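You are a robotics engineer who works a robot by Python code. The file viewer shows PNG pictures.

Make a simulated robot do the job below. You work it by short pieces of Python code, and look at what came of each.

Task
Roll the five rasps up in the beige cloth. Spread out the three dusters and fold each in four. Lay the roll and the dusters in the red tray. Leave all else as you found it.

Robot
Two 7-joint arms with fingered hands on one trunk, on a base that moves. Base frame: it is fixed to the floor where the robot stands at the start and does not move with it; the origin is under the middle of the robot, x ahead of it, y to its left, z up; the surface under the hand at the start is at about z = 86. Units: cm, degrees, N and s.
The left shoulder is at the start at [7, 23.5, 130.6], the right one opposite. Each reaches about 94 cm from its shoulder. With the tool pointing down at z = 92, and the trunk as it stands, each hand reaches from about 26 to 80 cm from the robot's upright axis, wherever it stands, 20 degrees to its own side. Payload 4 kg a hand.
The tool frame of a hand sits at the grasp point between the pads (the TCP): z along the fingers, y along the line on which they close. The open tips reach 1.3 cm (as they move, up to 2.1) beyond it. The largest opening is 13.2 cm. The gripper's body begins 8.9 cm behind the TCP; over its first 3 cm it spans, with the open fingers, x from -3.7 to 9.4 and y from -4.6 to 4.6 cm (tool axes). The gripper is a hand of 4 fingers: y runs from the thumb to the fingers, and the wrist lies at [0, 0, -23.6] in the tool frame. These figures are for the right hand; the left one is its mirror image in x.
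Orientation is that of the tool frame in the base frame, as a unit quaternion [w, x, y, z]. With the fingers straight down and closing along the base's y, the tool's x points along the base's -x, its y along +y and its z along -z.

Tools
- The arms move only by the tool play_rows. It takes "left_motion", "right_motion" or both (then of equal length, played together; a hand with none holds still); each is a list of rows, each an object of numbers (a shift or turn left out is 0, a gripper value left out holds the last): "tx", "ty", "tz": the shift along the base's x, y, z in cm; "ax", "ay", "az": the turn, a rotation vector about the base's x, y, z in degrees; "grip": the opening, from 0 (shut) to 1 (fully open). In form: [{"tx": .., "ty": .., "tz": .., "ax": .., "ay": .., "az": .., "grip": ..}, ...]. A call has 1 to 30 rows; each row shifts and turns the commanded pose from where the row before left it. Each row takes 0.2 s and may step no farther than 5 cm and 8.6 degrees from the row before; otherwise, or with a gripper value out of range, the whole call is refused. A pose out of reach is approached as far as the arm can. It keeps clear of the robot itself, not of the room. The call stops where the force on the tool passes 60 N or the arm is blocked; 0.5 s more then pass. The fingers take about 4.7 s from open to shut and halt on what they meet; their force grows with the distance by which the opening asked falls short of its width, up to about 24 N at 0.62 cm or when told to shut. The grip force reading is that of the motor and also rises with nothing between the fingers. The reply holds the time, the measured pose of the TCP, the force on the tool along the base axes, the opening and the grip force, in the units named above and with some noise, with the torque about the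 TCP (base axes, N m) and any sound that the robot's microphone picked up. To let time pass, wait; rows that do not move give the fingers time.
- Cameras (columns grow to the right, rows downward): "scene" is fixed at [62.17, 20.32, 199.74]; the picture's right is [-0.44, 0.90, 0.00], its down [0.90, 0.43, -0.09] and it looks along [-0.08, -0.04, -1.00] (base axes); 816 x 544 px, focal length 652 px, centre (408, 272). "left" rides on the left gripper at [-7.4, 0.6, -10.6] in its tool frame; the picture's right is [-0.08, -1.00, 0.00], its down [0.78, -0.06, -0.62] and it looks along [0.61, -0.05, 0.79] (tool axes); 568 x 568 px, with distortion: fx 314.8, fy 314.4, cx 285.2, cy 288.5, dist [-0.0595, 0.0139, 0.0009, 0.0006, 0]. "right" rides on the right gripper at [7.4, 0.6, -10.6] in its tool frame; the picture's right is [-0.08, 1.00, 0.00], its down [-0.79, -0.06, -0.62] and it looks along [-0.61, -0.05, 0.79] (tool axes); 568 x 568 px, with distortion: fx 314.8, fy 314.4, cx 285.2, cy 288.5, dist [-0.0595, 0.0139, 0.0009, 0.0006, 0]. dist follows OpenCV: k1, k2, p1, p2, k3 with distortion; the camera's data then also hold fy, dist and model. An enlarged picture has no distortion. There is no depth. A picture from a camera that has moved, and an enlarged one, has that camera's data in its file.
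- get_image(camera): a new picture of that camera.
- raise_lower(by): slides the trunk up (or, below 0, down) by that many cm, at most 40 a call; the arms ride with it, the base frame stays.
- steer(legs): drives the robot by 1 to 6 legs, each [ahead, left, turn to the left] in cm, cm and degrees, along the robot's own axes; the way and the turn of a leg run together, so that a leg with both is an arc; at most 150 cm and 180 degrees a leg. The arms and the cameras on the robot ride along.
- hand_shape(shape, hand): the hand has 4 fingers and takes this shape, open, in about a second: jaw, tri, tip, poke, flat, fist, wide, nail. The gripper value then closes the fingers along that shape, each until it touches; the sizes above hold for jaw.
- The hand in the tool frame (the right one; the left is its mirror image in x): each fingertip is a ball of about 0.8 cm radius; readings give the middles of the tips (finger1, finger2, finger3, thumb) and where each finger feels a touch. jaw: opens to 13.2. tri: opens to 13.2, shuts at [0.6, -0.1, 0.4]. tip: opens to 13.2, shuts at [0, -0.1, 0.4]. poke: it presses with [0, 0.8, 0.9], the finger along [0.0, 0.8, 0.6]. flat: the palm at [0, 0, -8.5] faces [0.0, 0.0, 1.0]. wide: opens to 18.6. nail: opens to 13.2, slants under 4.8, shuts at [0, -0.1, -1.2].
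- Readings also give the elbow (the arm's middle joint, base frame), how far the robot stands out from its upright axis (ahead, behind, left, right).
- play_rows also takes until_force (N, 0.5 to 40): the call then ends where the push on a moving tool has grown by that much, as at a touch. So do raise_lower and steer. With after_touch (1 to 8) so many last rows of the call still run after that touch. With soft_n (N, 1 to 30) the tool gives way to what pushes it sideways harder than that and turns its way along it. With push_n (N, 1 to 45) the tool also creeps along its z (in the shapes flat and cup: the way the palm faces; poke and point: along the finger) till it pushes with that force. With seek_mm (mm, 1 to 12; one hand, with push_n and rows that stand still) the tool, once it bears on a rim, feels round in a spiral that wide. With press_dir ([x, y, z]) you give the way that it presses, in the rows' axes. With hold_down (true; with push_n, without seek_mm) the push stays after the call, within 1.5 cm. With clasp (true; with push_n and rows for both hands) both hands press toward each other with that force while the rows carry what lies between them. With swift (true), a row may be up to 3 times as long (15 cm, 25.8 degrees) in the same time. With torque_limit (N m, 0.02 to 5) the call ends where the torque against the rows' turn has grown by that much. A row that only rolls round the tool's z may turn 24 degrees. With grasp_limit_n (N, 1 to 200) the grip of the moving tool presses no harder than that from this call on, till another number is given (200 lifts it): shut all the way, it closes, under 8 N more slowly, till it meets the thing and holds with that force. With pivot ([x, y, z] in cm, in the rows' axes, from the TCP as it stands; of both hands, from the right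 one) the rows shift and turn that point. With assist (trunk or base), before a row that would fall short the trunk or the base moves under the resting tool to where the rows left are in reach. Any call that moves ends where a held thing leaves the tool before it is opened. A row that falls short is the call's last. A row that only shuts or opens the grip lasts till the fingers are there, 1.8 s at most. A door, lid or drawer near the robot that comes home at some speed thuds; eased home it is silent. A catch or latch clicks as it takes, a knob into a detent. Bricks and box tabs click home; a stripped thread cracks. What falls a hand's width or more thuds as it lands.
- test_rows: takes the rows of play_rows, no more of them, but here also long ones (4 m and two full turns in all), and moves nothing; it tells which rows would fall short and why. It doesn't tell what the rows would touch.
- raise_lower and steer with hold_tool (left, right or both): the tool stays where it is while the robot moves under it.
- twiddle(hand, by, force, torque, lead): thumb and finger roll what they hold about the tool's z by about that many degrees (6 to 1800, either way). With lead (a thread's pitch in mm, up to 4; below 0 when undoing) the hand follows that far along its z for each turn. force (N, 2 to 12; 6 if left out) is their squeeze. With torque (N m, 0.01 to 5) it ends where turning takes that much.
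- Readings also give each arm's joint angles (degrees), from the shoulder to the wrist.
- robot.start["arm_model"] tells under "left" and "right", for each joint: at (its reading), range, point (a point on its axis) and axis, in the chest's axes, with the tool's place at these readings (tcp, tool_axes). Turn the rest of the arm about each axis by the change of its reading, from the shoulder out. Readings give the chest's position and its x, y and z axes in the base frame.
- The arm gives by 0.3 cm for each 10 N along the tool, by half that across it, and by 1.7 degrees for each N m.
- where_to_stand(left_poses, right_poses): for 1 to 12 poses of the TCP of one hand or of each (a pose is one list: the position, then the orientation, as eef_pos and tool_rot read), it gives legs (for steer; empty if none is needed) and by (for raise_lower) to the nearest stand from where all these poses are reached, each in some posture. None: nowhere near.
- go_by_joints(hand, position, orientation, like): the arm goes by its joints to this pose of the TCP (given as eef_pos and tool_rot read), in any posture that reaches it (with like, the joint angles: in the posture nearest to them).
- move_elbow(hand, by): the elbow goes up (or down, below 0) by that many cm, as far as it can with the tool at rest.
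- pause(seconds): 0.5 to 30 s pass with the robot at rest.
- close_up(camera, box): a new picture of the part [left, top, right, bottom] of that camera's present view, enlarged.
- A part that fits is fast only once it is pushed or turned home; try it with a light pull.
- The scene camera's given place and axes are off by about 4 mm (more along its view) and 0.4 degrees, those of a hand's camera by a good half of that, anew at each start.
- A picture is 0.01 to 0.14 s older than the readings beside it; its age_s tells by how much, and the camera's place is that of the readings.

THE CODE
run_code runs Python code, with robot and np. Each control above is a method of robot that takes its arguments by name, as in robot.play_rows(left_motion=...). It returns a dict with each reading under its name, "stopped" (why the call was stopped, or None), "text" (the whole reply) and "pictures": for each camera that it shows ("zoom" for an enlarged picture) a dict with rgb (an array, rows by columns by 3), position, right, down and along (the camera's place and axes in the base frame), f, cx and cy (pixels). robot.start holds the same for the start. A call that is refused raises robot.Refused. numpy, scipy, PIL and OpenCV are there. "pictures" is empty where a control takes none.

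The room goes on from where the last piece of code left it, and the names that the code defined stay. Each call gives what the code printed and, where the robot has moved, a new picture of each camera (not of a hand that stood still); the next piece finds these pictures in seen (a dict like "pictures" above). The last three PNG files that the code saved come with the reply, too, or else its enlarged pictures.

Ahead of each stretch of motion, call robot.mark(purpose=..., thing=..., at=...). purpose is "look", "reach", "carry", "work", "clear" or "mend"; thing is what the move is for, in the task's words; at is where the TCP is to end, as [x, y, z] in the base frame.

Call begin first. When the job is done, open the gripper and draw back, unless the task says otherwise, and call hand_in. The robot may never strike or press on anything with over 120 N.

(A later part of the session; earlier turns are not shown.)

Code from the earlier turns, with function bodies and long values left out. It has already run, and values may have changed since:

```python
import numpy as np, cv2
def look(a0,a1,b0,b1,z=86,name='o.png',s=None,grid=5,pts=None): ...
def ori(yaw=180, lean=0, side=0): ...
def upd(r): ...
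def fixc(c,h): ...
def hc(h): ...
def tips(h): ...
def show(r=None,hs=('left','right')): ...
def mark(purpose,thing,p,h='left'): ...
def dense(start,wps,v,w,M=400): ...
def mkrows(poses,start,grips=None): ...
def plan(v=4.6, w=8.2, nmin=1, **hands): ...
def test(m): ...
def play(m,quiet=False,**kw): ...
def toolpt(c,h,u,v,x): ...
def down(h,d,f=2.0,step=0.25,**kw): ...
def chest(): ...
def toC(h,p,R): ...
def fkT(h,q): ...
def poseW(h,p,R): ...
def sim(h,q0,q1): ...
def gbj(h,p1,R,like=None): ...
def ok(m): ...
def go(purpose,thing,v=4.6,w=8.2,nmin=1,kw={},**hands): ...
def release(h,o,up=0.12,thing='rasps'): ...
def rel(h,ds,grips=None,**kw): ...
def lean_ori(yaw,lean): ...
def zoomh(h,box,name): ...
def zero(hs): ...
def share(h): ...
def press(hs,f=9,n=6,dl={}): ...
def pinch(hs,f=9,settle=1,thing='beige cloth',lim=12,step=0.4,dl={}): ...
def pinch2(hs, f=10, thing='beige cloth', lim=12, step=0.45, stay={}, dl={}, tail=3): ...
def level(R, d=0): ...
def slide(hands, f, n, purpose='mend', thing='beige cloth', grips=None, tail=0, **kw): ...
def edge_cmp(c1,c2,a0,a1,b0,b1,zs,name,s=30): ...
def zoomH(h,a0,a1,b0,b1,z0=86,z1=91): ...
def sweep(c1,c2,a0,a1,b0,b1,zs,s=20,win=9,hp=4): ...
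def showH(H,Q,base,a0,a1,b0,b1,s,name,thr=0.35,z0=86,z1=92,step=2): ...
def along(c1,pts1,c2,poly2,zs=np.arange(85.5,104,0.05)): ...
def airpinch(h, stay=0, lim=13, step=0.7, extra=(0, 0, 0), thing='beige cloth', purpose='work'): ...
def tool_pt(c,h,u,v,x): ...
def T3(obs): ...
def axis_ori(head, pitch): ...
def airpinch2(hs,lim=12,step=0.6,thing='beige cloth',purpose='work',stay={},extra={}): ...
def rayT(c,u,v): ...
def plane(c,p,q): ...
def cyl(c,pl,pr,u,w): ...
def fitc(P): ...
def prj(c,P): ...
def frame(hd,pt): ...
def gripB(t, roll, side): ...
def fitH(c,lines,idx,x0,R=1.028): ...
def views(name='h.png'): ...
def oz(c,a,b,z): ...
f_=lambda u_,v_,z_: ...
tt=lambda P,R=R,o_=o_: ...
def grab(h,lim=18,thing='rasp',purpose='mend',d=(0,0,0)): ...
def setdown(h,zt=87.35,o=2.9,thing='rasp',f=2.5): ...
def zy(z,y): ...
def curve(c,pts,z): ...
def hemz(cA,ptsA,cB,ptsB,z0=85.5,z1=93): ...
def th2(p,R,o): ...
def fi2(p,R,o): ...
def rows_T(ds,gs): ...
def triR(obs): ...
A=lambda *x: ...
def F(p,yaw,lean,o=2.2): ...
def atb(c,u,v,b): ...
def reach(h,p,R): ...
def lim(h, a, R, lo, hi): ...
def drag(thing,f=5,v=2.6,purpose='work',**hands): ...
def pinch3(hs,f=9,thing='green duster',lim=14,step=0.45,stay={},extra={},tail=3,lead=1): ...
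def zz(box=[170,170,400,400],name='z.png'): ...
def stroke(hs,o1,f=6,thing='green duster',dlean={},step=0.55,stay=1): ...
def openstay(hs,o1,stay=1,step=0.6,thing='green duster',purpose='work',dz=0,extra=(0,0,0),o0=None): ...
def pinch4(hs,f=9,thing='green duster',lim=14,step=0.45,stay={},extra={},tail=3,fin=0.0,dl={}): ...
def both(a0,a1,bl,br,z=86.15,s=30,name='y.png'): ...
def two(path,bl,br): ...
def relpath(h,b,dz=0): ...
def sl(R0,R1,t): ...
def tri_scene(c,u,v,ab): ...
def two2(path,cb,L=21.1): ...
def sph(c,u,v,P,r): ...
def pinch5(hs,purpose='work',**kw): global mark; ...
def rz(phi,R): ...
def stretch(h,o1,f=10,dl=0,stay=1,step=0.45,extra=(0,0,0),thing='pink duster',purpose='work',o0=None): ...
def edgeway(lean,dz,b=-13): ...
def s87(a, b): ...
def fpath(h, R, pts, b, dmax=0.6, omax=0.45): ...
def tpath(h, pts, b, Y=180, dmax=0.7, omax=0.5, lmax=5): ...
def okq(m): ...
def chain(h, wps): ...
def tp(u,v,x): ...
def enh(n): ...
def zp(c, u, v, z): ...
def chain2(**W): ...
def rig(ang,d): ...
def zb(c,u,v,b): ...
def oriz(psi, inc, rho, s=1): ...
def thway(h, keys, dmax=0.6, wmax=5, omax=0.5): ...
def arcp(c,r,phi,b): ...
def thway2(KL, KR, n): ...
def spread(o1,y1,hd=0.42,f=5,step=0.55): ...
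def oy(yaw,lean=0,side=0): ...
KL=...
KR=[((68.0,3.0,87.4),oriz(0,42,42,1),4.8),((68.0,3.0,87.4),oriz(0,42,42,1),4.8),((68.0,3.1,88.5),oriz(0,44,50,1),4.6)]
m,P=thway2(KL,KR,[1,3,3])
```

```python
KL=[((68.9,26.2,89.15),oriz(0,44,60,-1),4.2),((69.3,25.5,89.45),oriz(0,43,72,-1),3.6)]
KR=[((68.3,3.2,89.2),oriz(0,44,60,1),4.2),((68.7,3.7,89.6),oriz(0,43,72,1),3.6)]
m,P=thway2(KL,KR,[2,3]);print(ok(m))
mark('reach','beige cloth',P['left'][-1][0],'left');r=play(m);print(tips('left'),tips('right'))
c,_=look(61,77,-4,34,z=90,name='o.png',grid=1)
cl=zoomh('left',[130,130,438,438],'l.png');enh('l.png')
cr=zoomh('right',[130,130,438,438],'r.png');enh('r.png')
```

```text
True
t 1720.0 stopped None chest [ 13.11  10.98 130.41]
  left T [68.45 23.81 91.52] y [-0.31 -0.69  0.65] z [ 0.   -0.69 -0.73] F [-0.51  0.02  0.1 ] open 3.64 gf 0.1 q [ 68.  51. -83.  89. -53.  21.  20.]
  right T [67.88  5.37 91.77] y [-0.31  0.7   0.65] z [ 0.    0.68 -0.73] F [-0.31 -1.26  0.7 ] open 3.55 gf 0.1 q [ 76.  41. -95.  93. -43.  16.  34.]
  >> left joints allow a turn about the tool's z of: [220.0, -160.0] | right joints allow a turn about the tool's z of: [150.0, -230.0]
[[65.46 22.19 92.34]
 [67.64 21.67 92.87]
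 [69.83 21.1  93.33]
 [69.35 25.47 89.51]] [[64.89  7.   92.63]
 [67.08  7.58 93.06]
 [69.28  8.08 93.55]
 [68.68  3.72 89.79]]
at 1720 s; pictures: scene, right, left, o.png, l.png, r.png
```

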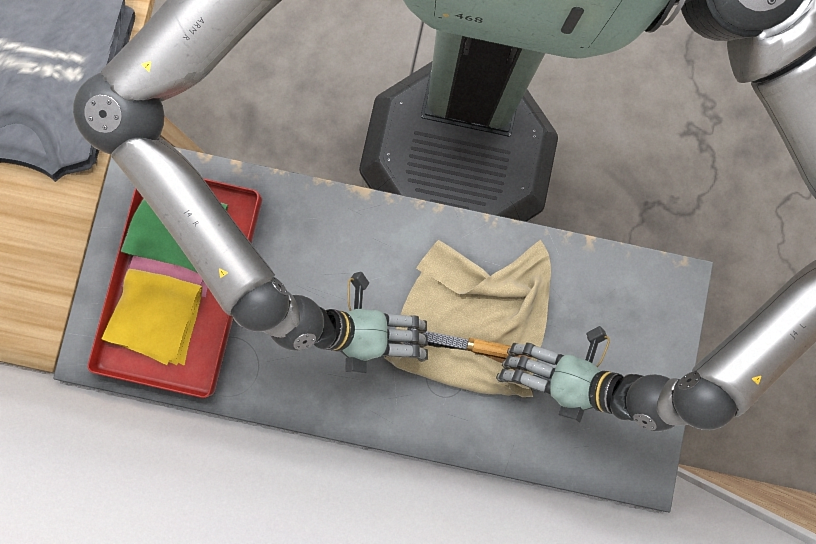

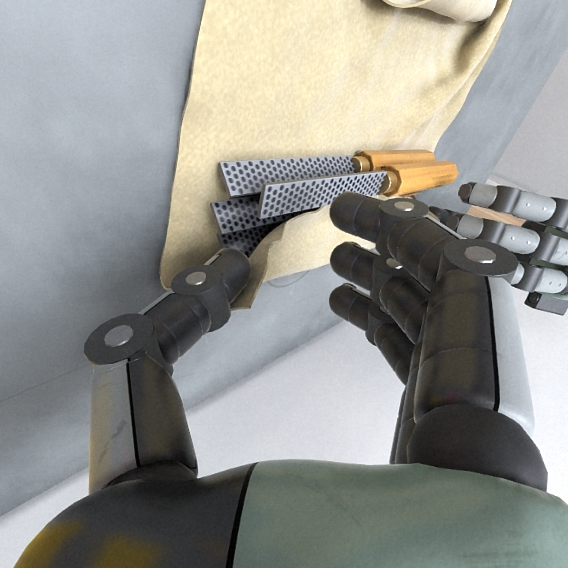

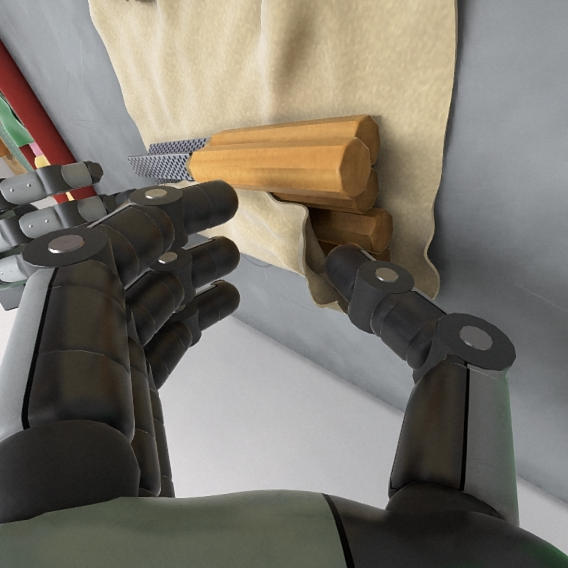

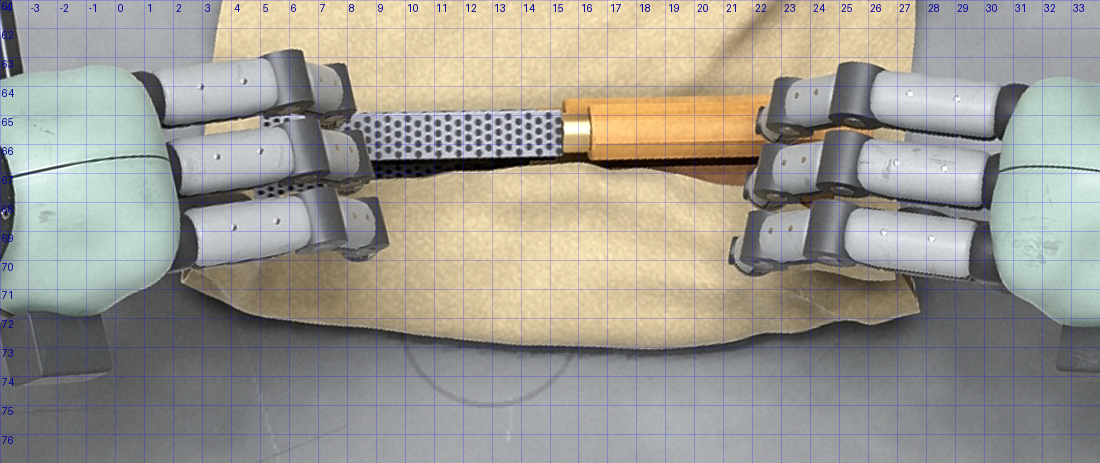

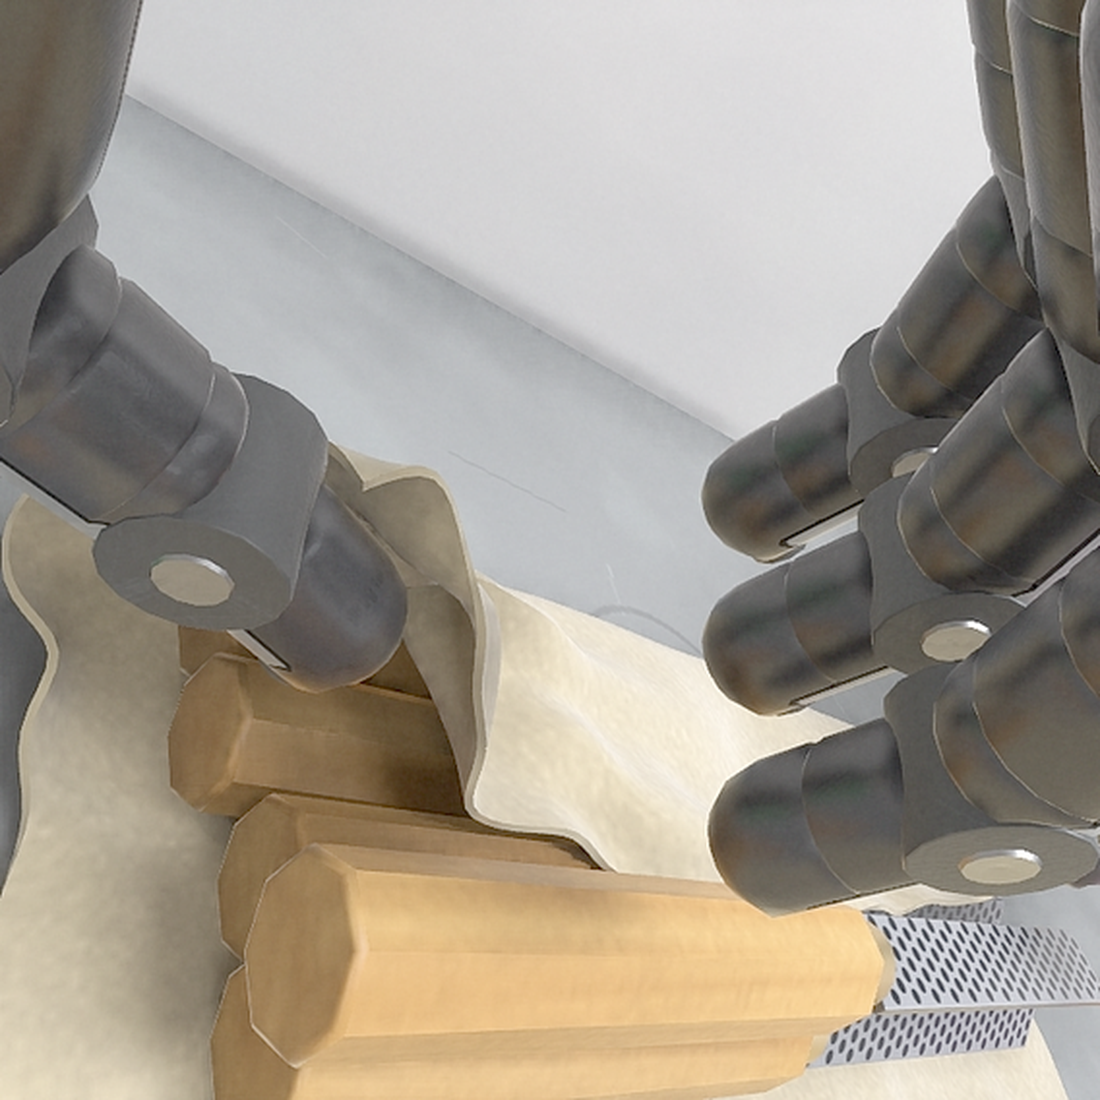

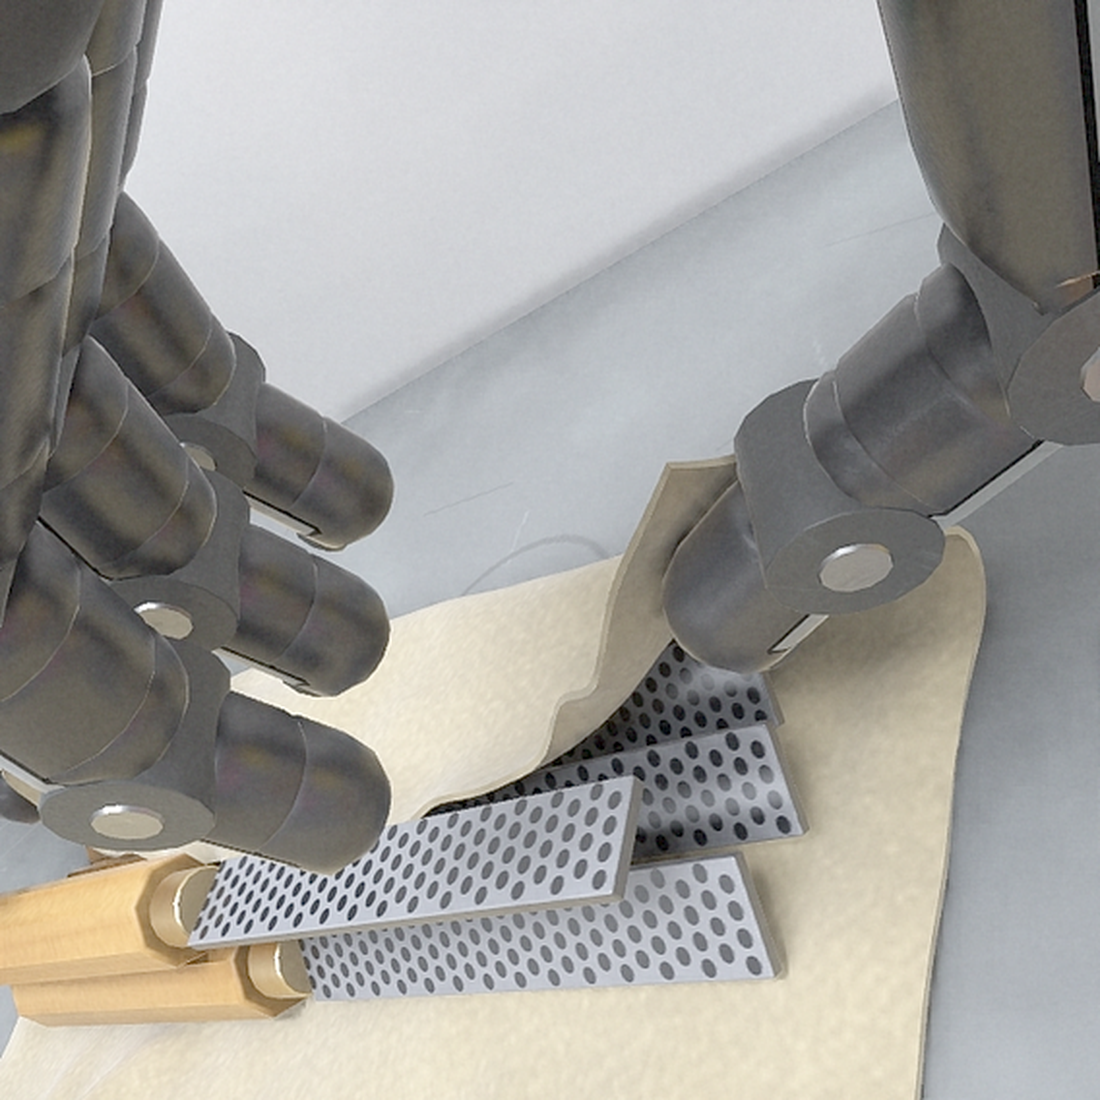

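```python
r=airpinch2(['left','right'],14,0.55,'beige cloth','reach',stay={'left':1,'right':1},extra={'left':(0.45,-0.2,0.6),'right':(0.35,0.1,0.2)})
r=upd(robot.play_rows(left_motion=[{'grip':0}]*2,right_motion=[{'grip':0}]*2));show(r)
cl=zoomh('left',[130,130,438,438],'l.png');enh('l.png')
cr=zoomh('right',[130,130,438,438],'r.png');enh('r.png')
```

```text
t 1722.1 stopped None chest [ 13.11  10.97 130.38]
  left T [69.4  24.74 91.05] y [-0.31 -0.69  0.65] z [ 0.   -0.69 -0.73] F [-0.54  0.34 -0.3 ] open 0.0 gf 0.1 q [ 68.  50. -84.  86. -54.  23.  18.]
  right T [68.79  4.31 90.9 ] y [-0.31  0.7   0.65] z [ 0.    0.68 -0.73] F [-0.05 -0.19  1.  ] open 0.0 gf 0.0 q [ 76.  41. -97.  90. -42.  18.  33.]
  >> left_mean force: [-0.71, -0.1, -0.32] | right_mean force: [0.16, -0.44, 0.88] | left joints allow a turn about the tool's z of: [220.0, -170.0] | right joints allow a turn about the tool's z of: [150.0, -230.0]
left [[-2.27, 0.85, 0.46], [0.01, 1.08, 0.54], [2.33, 0.72, 0.53], [0.05, -0.74, 0.37]]
right [[2.24, 0.75, 0.47], [-0.03, 0.67, 0.62], [-2.26, 0.7, 0.49], [-0.09, -0.98, 0.37]]
t 1723.1 stopped None chest [ 13.11  10.97 130.38]
  left T [69.4  24.74 91.05] y [-0.31 -0.69  0.65] z [ 0.   -0.69 -0.73] F [-0.82 -0.01 -0.4 ] open 0.0 gf 14.2 q [ 68.  50. -84.  86. -54.  23.  18.]
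  right T [68.79  4.31 90.91] y [-0.31  0.7   0.65] z [ 0.    0.68 -0.73] F [-0.14 -0.58  1.1 ] open 0.0 gf 14.2 q [ 76.  41. -97.  90. -42.  18.  33.]
  >> left_mean force: [-0.72, -0.12, -0.32] | right_mean force: [0.17, -0.42, 0.85] | left joints allow a turn about the tool's z of: [220.0, -170.0] | right joints allow a turn about the tool's z of: [150.0, -230.0]
at 1723 s; pictures: scene, right, left, l.png, r.png
```

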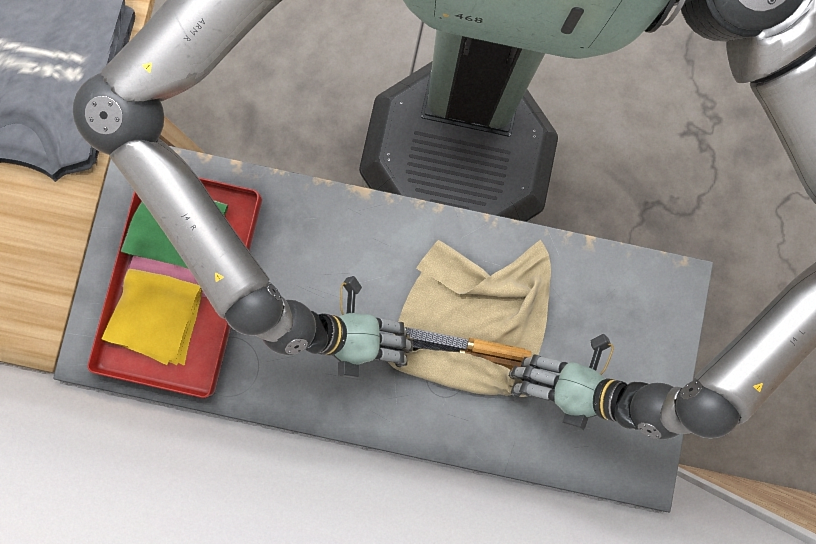

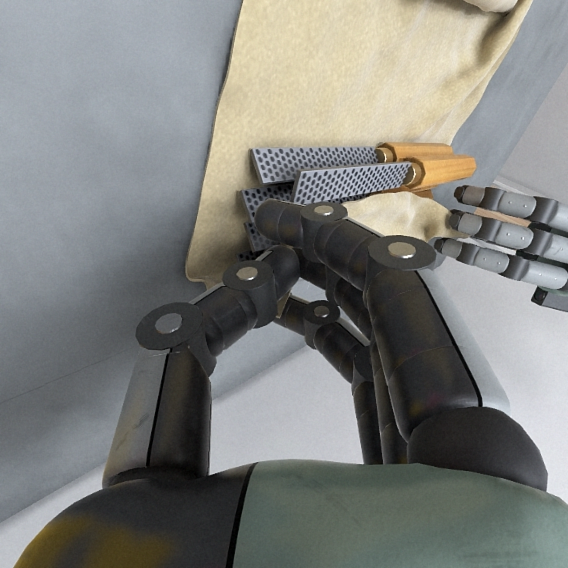

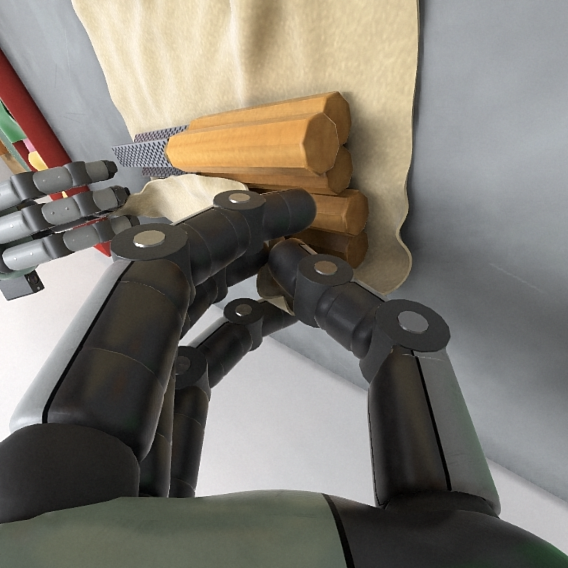

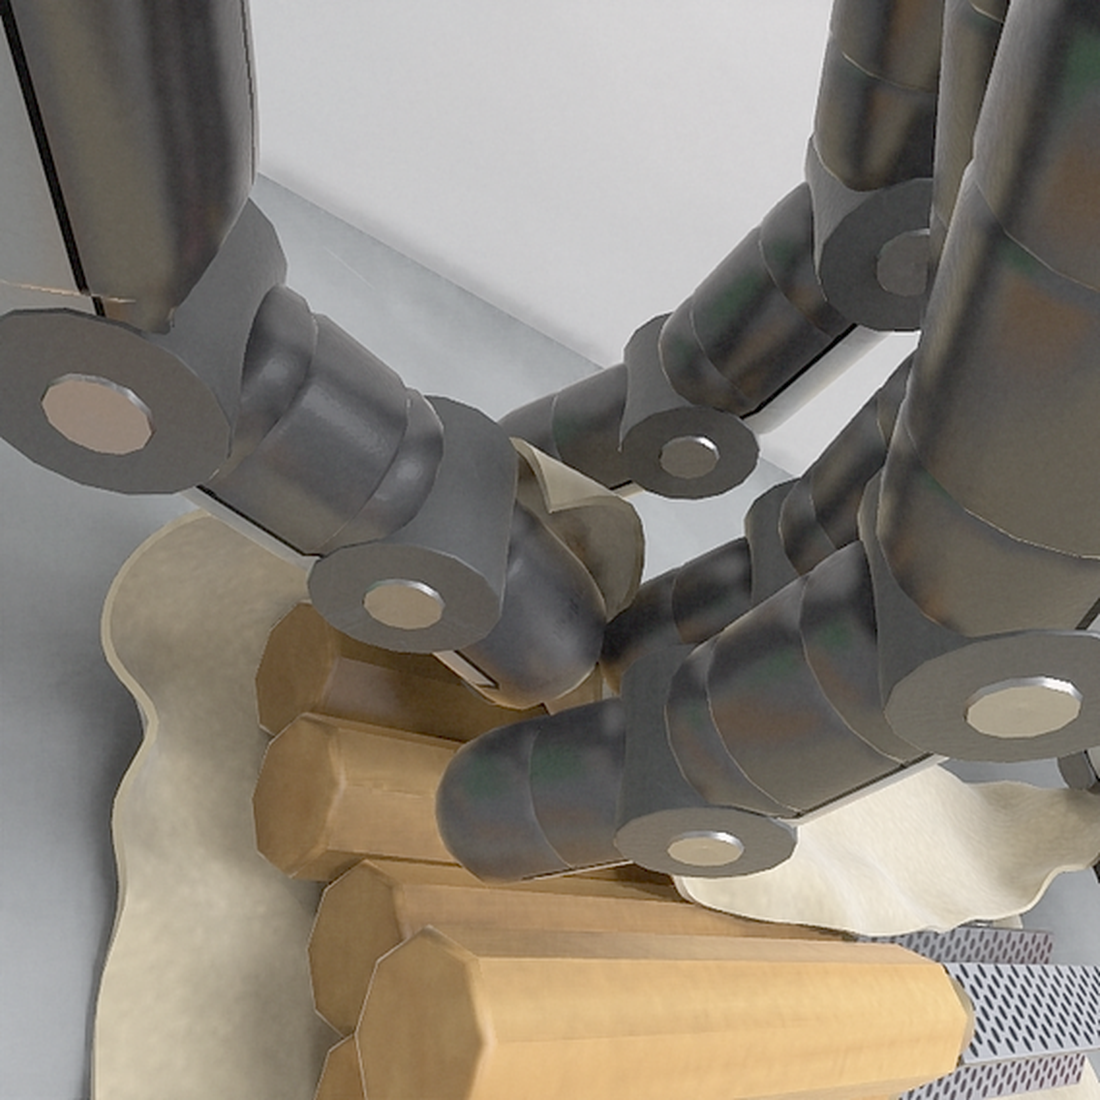

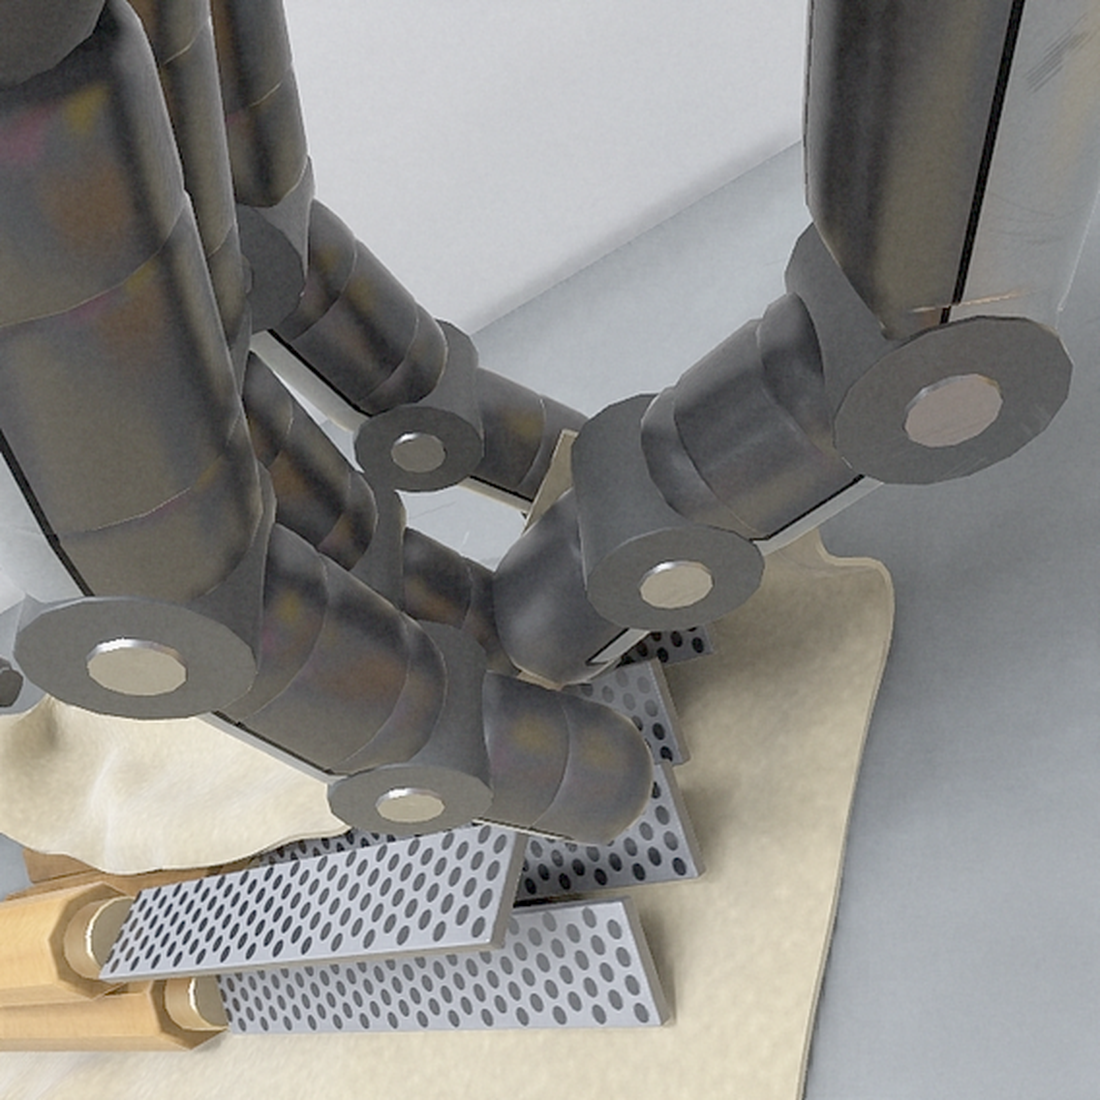

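```python
RL=oriz(0,44,50,-1);RR=oriz(0,44,50,1)
r=go('work','beige cloth',v=0.8,w=5,left=[(np.array([70.8,25.7,93.2]),RL,None),(np.array([70.8,25.8,94.6]),RL,None)],right=[(np.array([70.4,3.9,92.3]),RR,None),(np.array([70.4,3.8,93.4]),RR,None)])
c,_=look(58,78,-4,34,z=88,name='o.png',grid=1)
l_,r_=views()
```

```text
t 1725.2 stopped None chest [ 13.12  10.97 130.34]
  left T [70.83 25.83 94.62] y [-0.64 -0.55  0.53] z [-0.   -0.69 -0.72] F [-0.58  0.14 -0.7 ] open 0.0 gf 13.9 q [ 76.  50. -88.  85. -54.  28.  -2.]
  right T [70.37  3.81 93.43] y [-0.64  0.55  0.53] z [ 0.    0.7  -0.72] F [-0.36 -1.05  1.2 ] open 0.0 gf 14.0 q [  81.   41. -100.   89.  -40.   22.   13.]
  >> left joints allow a turn about the tool's z of: [190.0, -180.0] | right joints allow a turn about the tool's z of: [180.0, -210.0]
at 1726 s; pictures: scene, right, left, o.png, h.png
```

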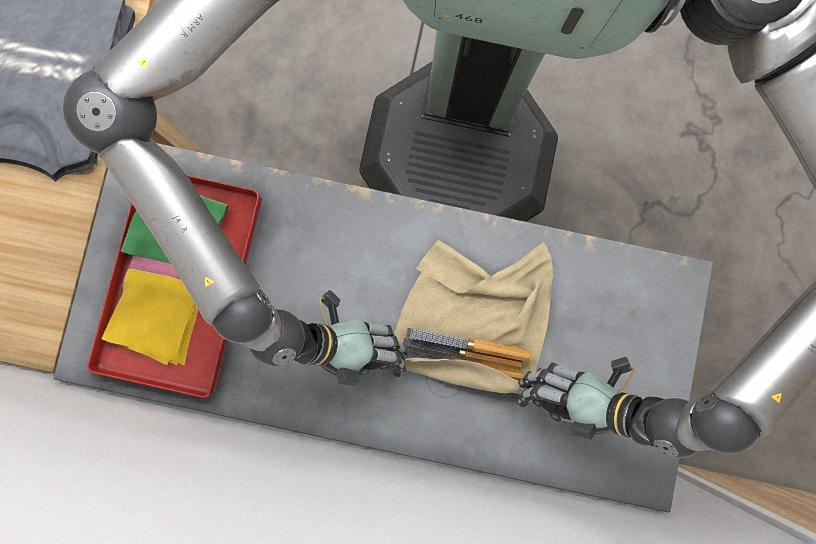

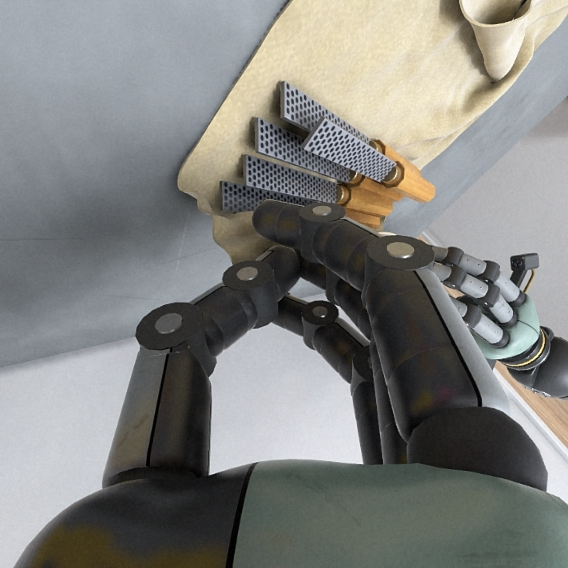

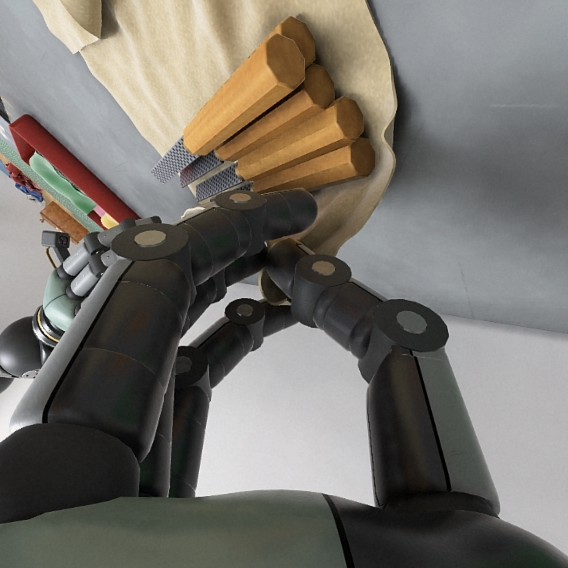

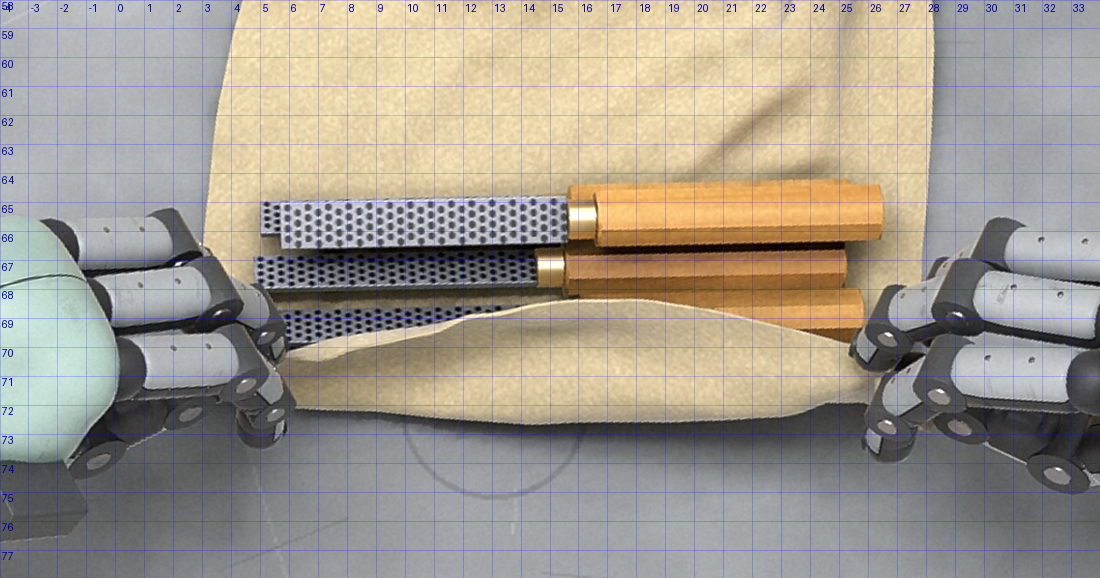

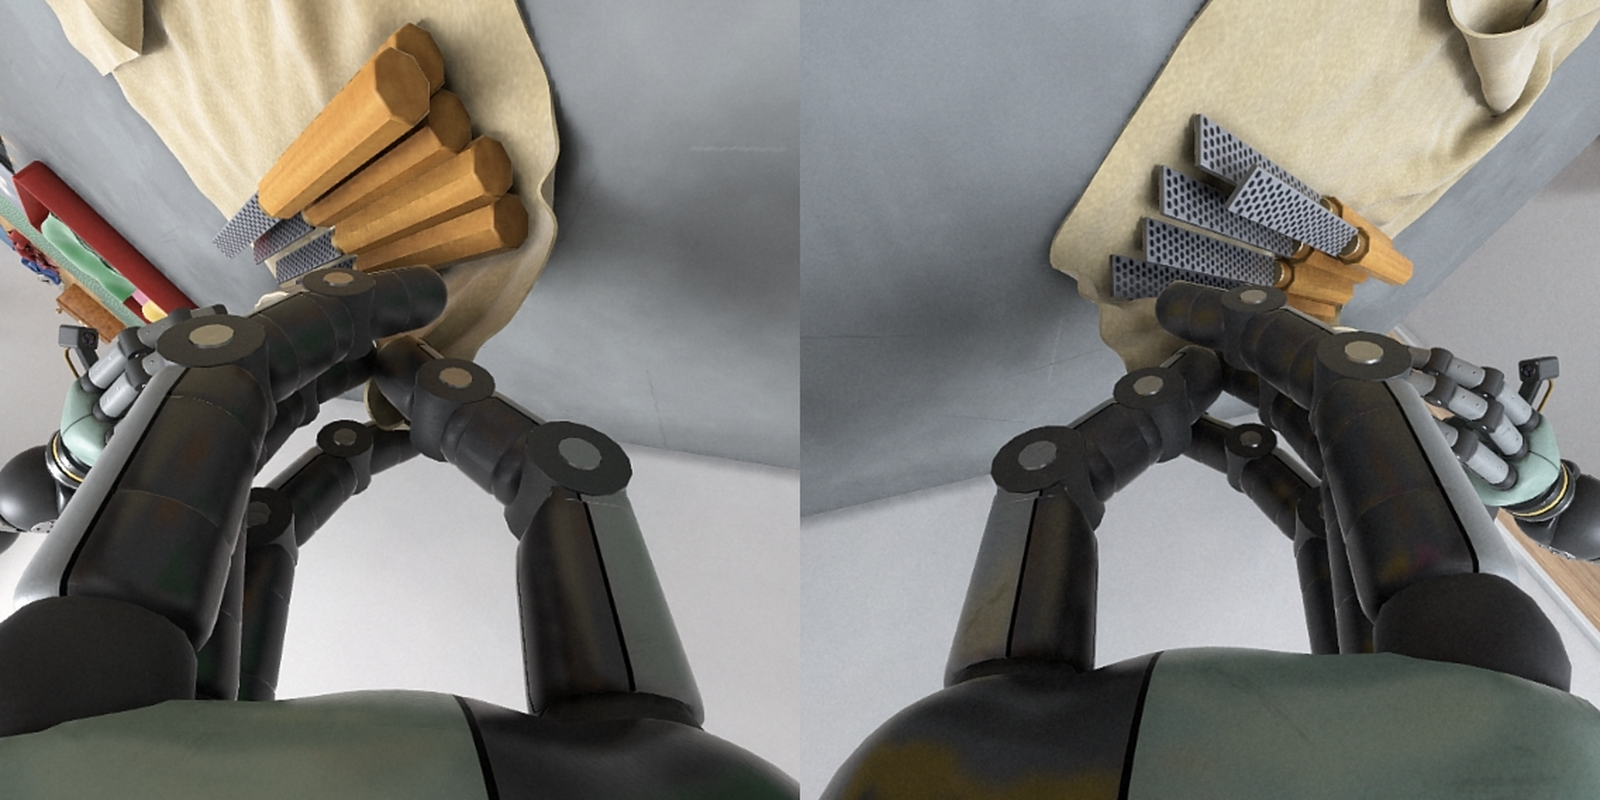

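```python
r=go('work','beige cloth',v=0.5,w=5,left=[(np.array([70.0,26.1,96.5]),RL,None)],right=[(np.array([69.8,3.5,95.0]),RR,None)])
c,_=look(58,78,-4,34,z=88,name='o.png',grid=1)
l_,r_=views()
```

```text
t 1730.0 stopped None chest [ 13.12  10.96 130.34]
  left T [69.94 26.08 96.46] y [-0.64 -0.55  0.54] z [-0.   -0.7  -0.72] F [-0.19 -0.37 -0.9 ] open 0.0 gf 14.4 q [ 76.  53. -87.  88. -55.  28.  -1.]
  right T [69.79  3.54 94.94] y [-0.65  0.55  0.53] z [-0.    0.7  -0.72] F [-0.24 -0.97  1.2 ] open 0.0 gf 3.1 q [ 82.  43. -99.  91. -42.  22.  14.]
  >> left joints allow a turn about the tool's z of: [190.0, -180.0] | right joints allow a turn about the tool's z of: [170.0, -210.0]
at 1731 s; pictures: scene, right, left, o.png, h.png
```

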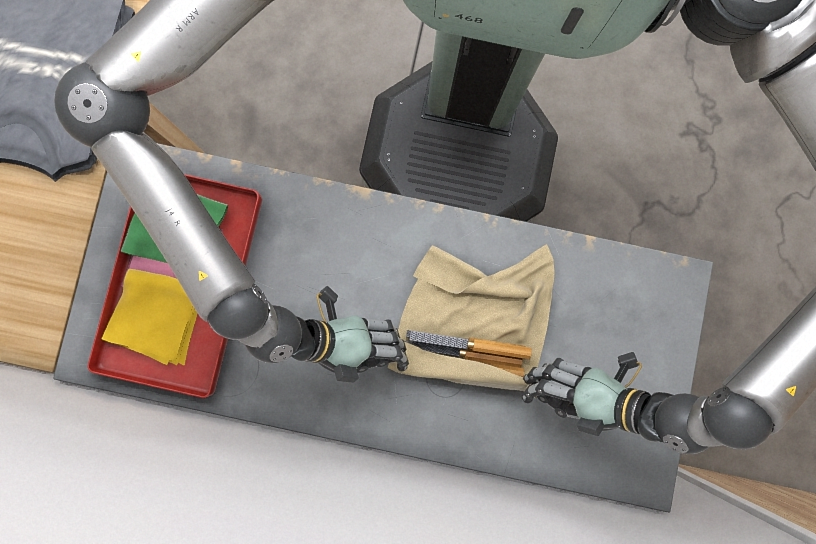

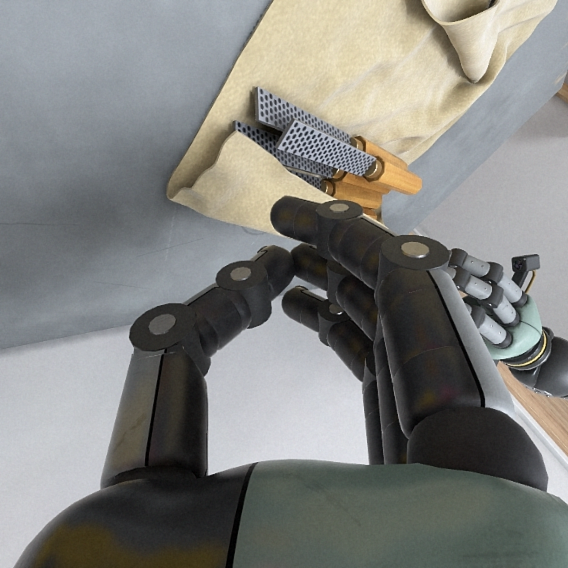

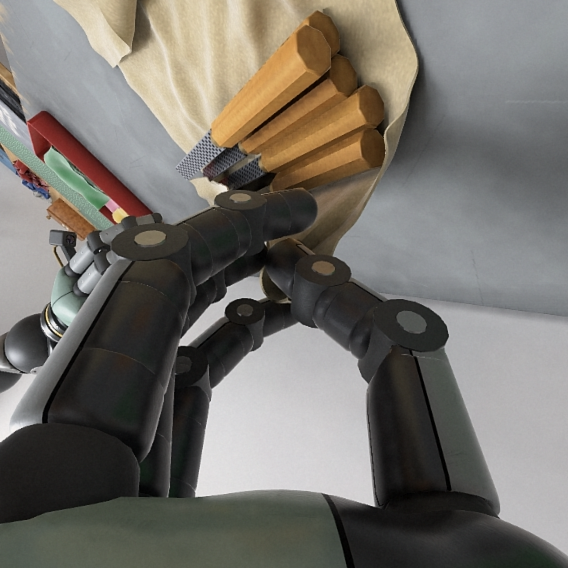

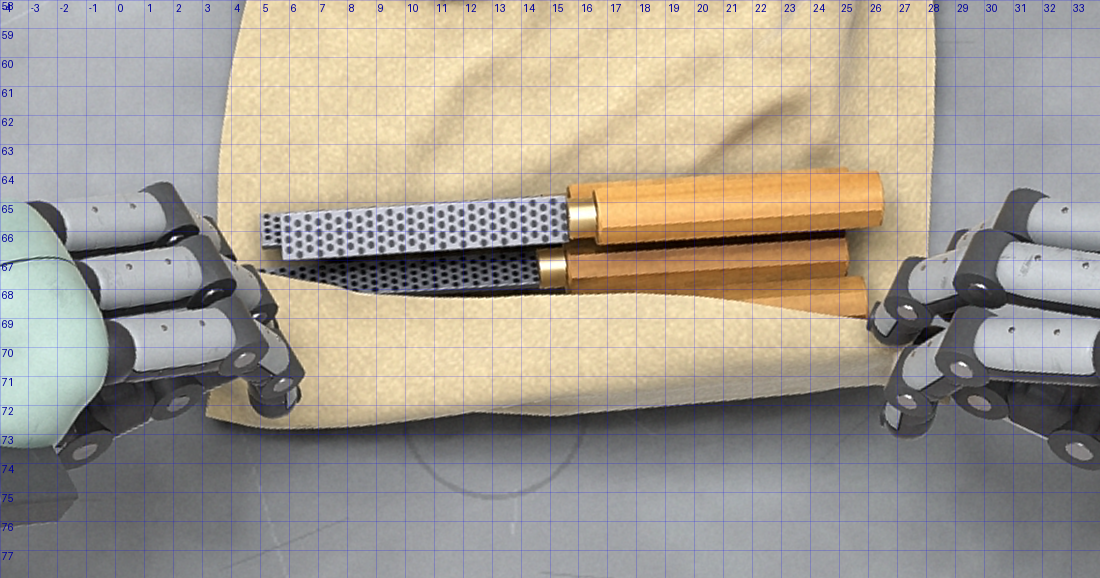

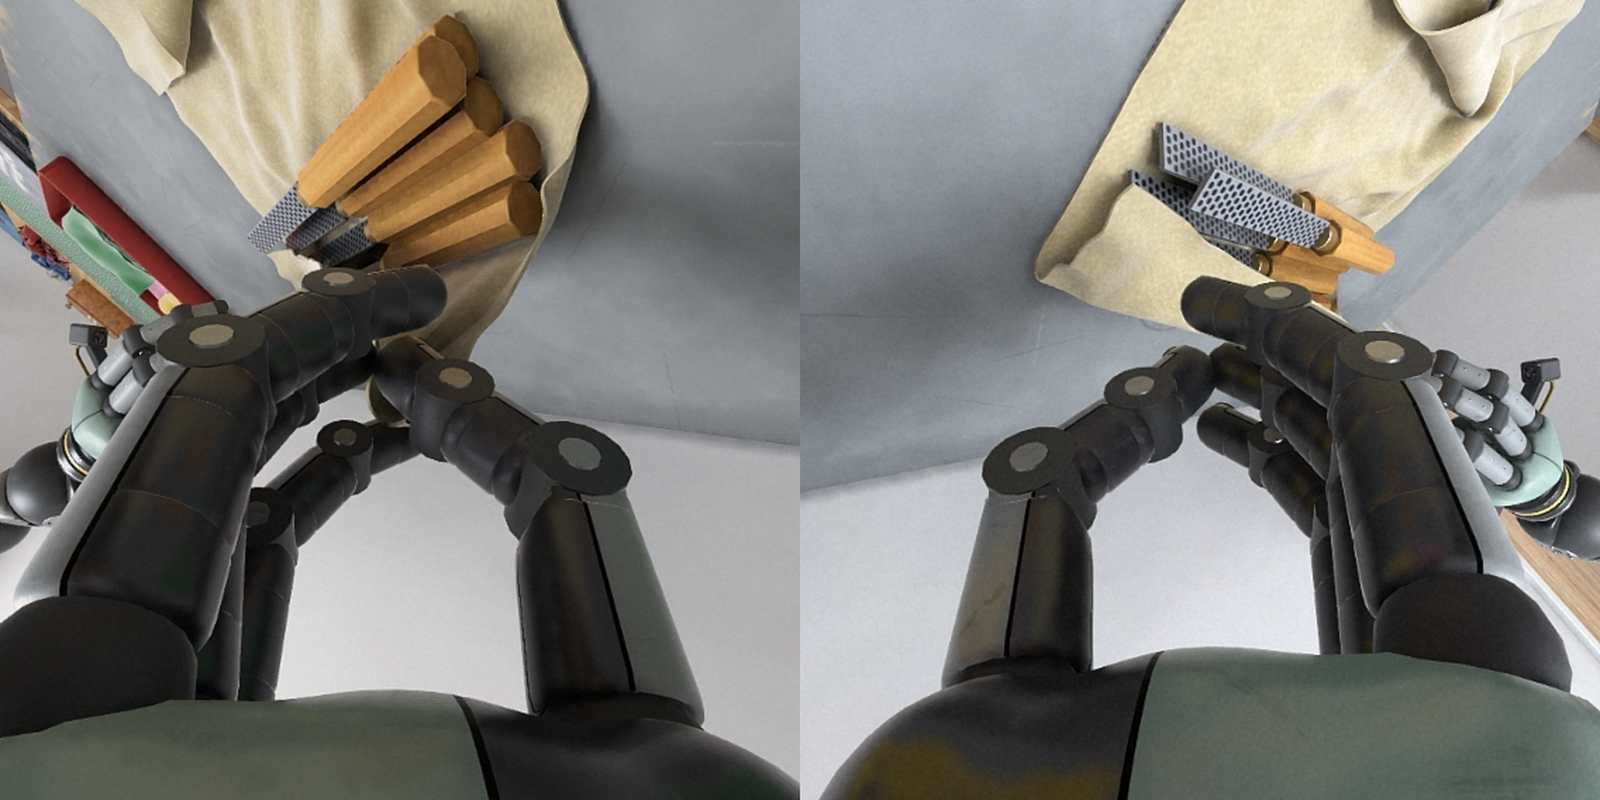

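```python
Rf=ori(178,0,7)
L=[(np.array([70.3,27.3,95.8]),RL,None)]
Rr=[(np.array([68.6,8,98.0]),oriz(0,28,22,1),9.4),(np.array([68.2,17.5,97.0]),Rf,9.4),(np.array([68.2,19.6,93.0]),Rf,9.4)]
r=go('reach','five rasps',v=2.2,w=7.5,left=L,right=Rr)
print(tips('right'))
l_,r_=views()
```

```text
t 1734.9 stopped None chest [ 13.15  11.17 130.67]
  left T [70.31 27.36 95.79] y [-0.64 -0.55  0.53] z [ 0.   -0.7  -0.72] F [-0.58 -0.68 -0.4 ] open 0.0 gf 14.2 q [ 76.  53. -88.  87. -55.  28.  -2.]
  right T [68.16 19.65 92.95] y [-1.    0.04  0.  ] z [ 0.    0.12 -0.99] F [ 0.15 -0.24  0.2 ] open 9.44 gf 0.1 q [  97.   -6. -114.   70.  -62.   16.   -9.]
  >> left joints allow a turn about the tool's z of: [190.0, -180.0] | right joints allow a turn about the tool's z of: [190.0, -190.0]
[[62.58 17.66 92.17]
 [62.73 19.88 92.49]
 [62.8  22.16 92.69]
 [73.76 19.53 92.53]]
at 1735 s; pictures: scene, right, left, h.png
```

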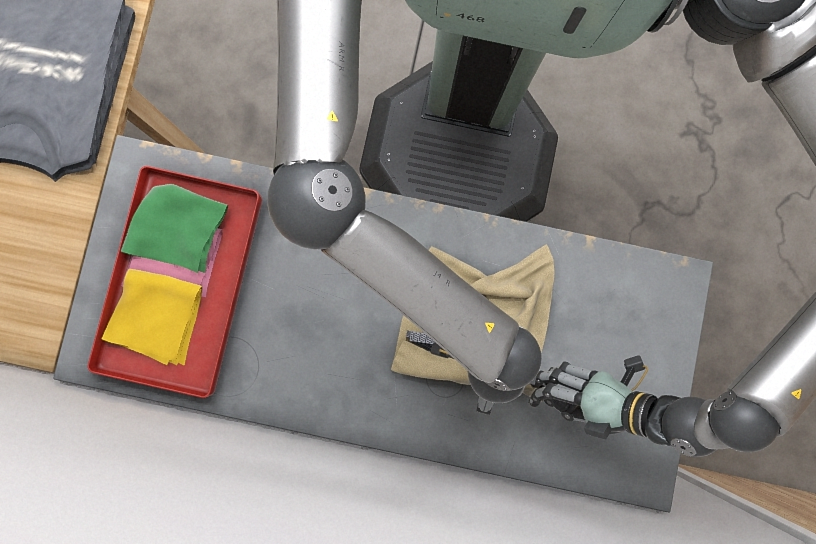

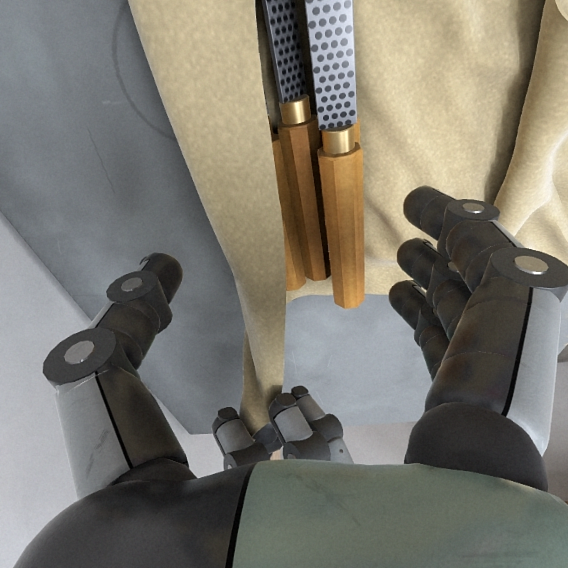

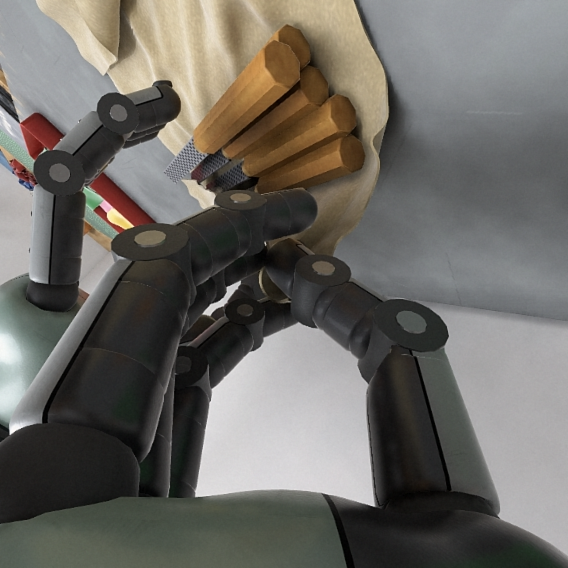

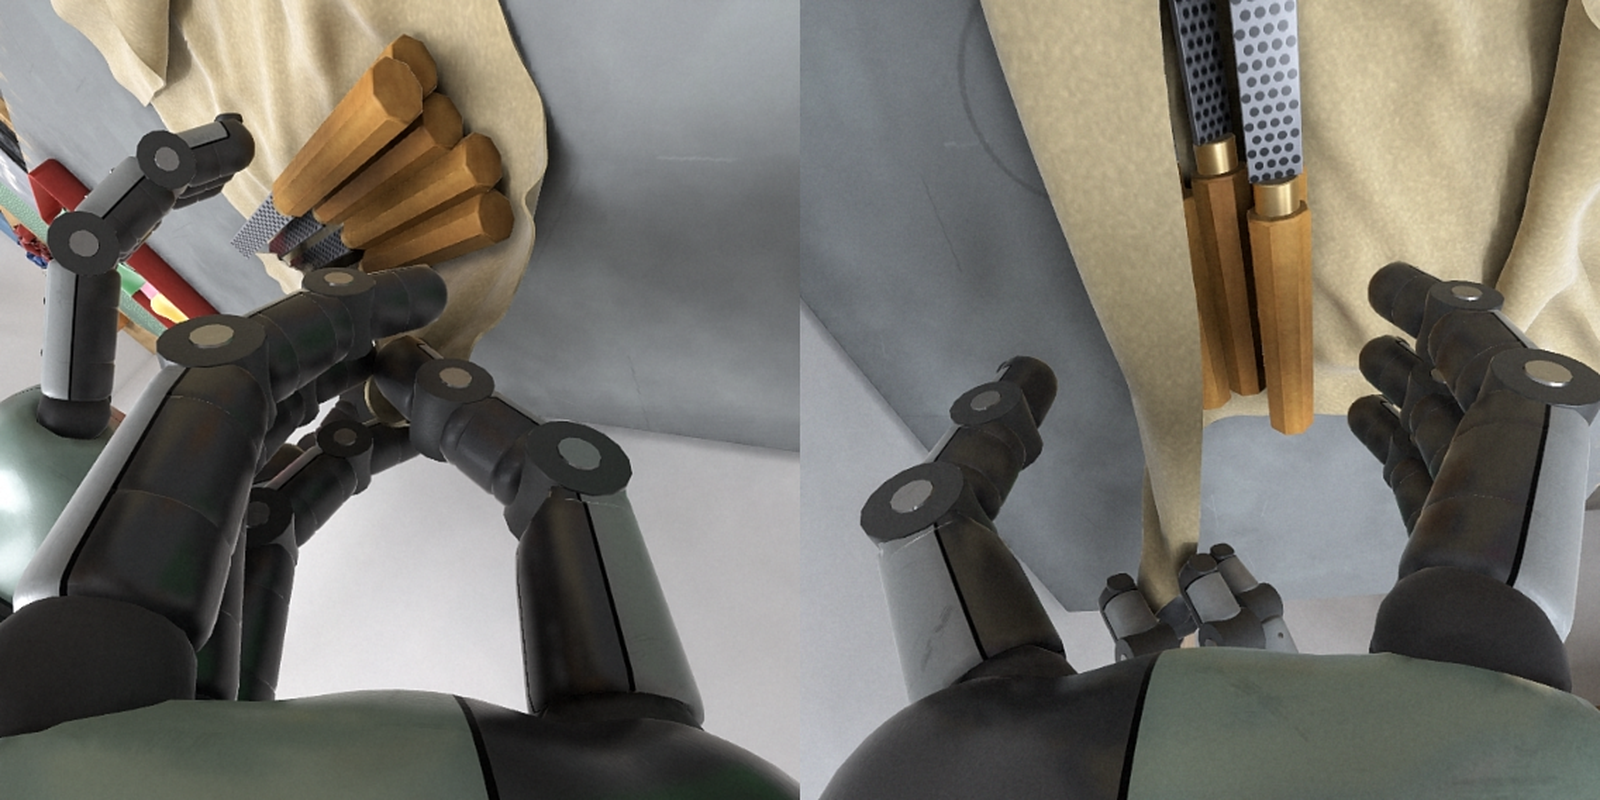

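```python
Rf=ori(178,-2.0,6)
r=go('reach','five rasps',v=1.8,w=5,right=[(np.array([68.2,19.6,88.4]),Rf,None)])
r=rel('right',[(0,0,-0.15)]*8,until_force=2.2);print(tips('right'))
l_,r_=views()
```

```text
t 1736.8 stopped None chest [ 13.15  11.15 130.67]
  right T [68.22 19.52 88.47] y [-1.    0.03  0.04] z [-0.03  0.11 -0.99] F [-0.04 -1.02  0.8 ] open 9.44 gf 0.1 q [  92.   -8. -117.   63.  -60.   17.  -12.]
  >> right joints allow a turn about the tool's z of: [200.0, -180.0]
t 1739.0 stopped stopped in row 8 (right hand): the force on the tool changed by as much as was asked; the commanded pose now lies on the row's line, as far along as the tool got chest [ 13.15  11.15 130.67]
  right T [68.18 19.47 87.57] y [-1.    0.03  0.04] z [-0.03  0.11 -0.99] F [ 0.13 -0.75  1.  ] open 9.47 gf 0.1 q [  91.   -8. -118.   62.  -59.   17.  -13.]
  >> right_touch: [-, -, -, [0.6, -6.27, 1.33]] | right joints allow a turn about the tool's z of: [200.0, -180.0] | stopped in row 8 (right hand): the force on the tool changed by as much as was asked; the commanded pose now lies on the row's line, as far along as the tool got
[[62.58 17.45 86.98]
 [62.73 19.68 87.28]
 [62.8  21.96 87.47]
 [73.76 19.38 86.97]]
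at 1739 s; pictures: scene, right, h.png
```

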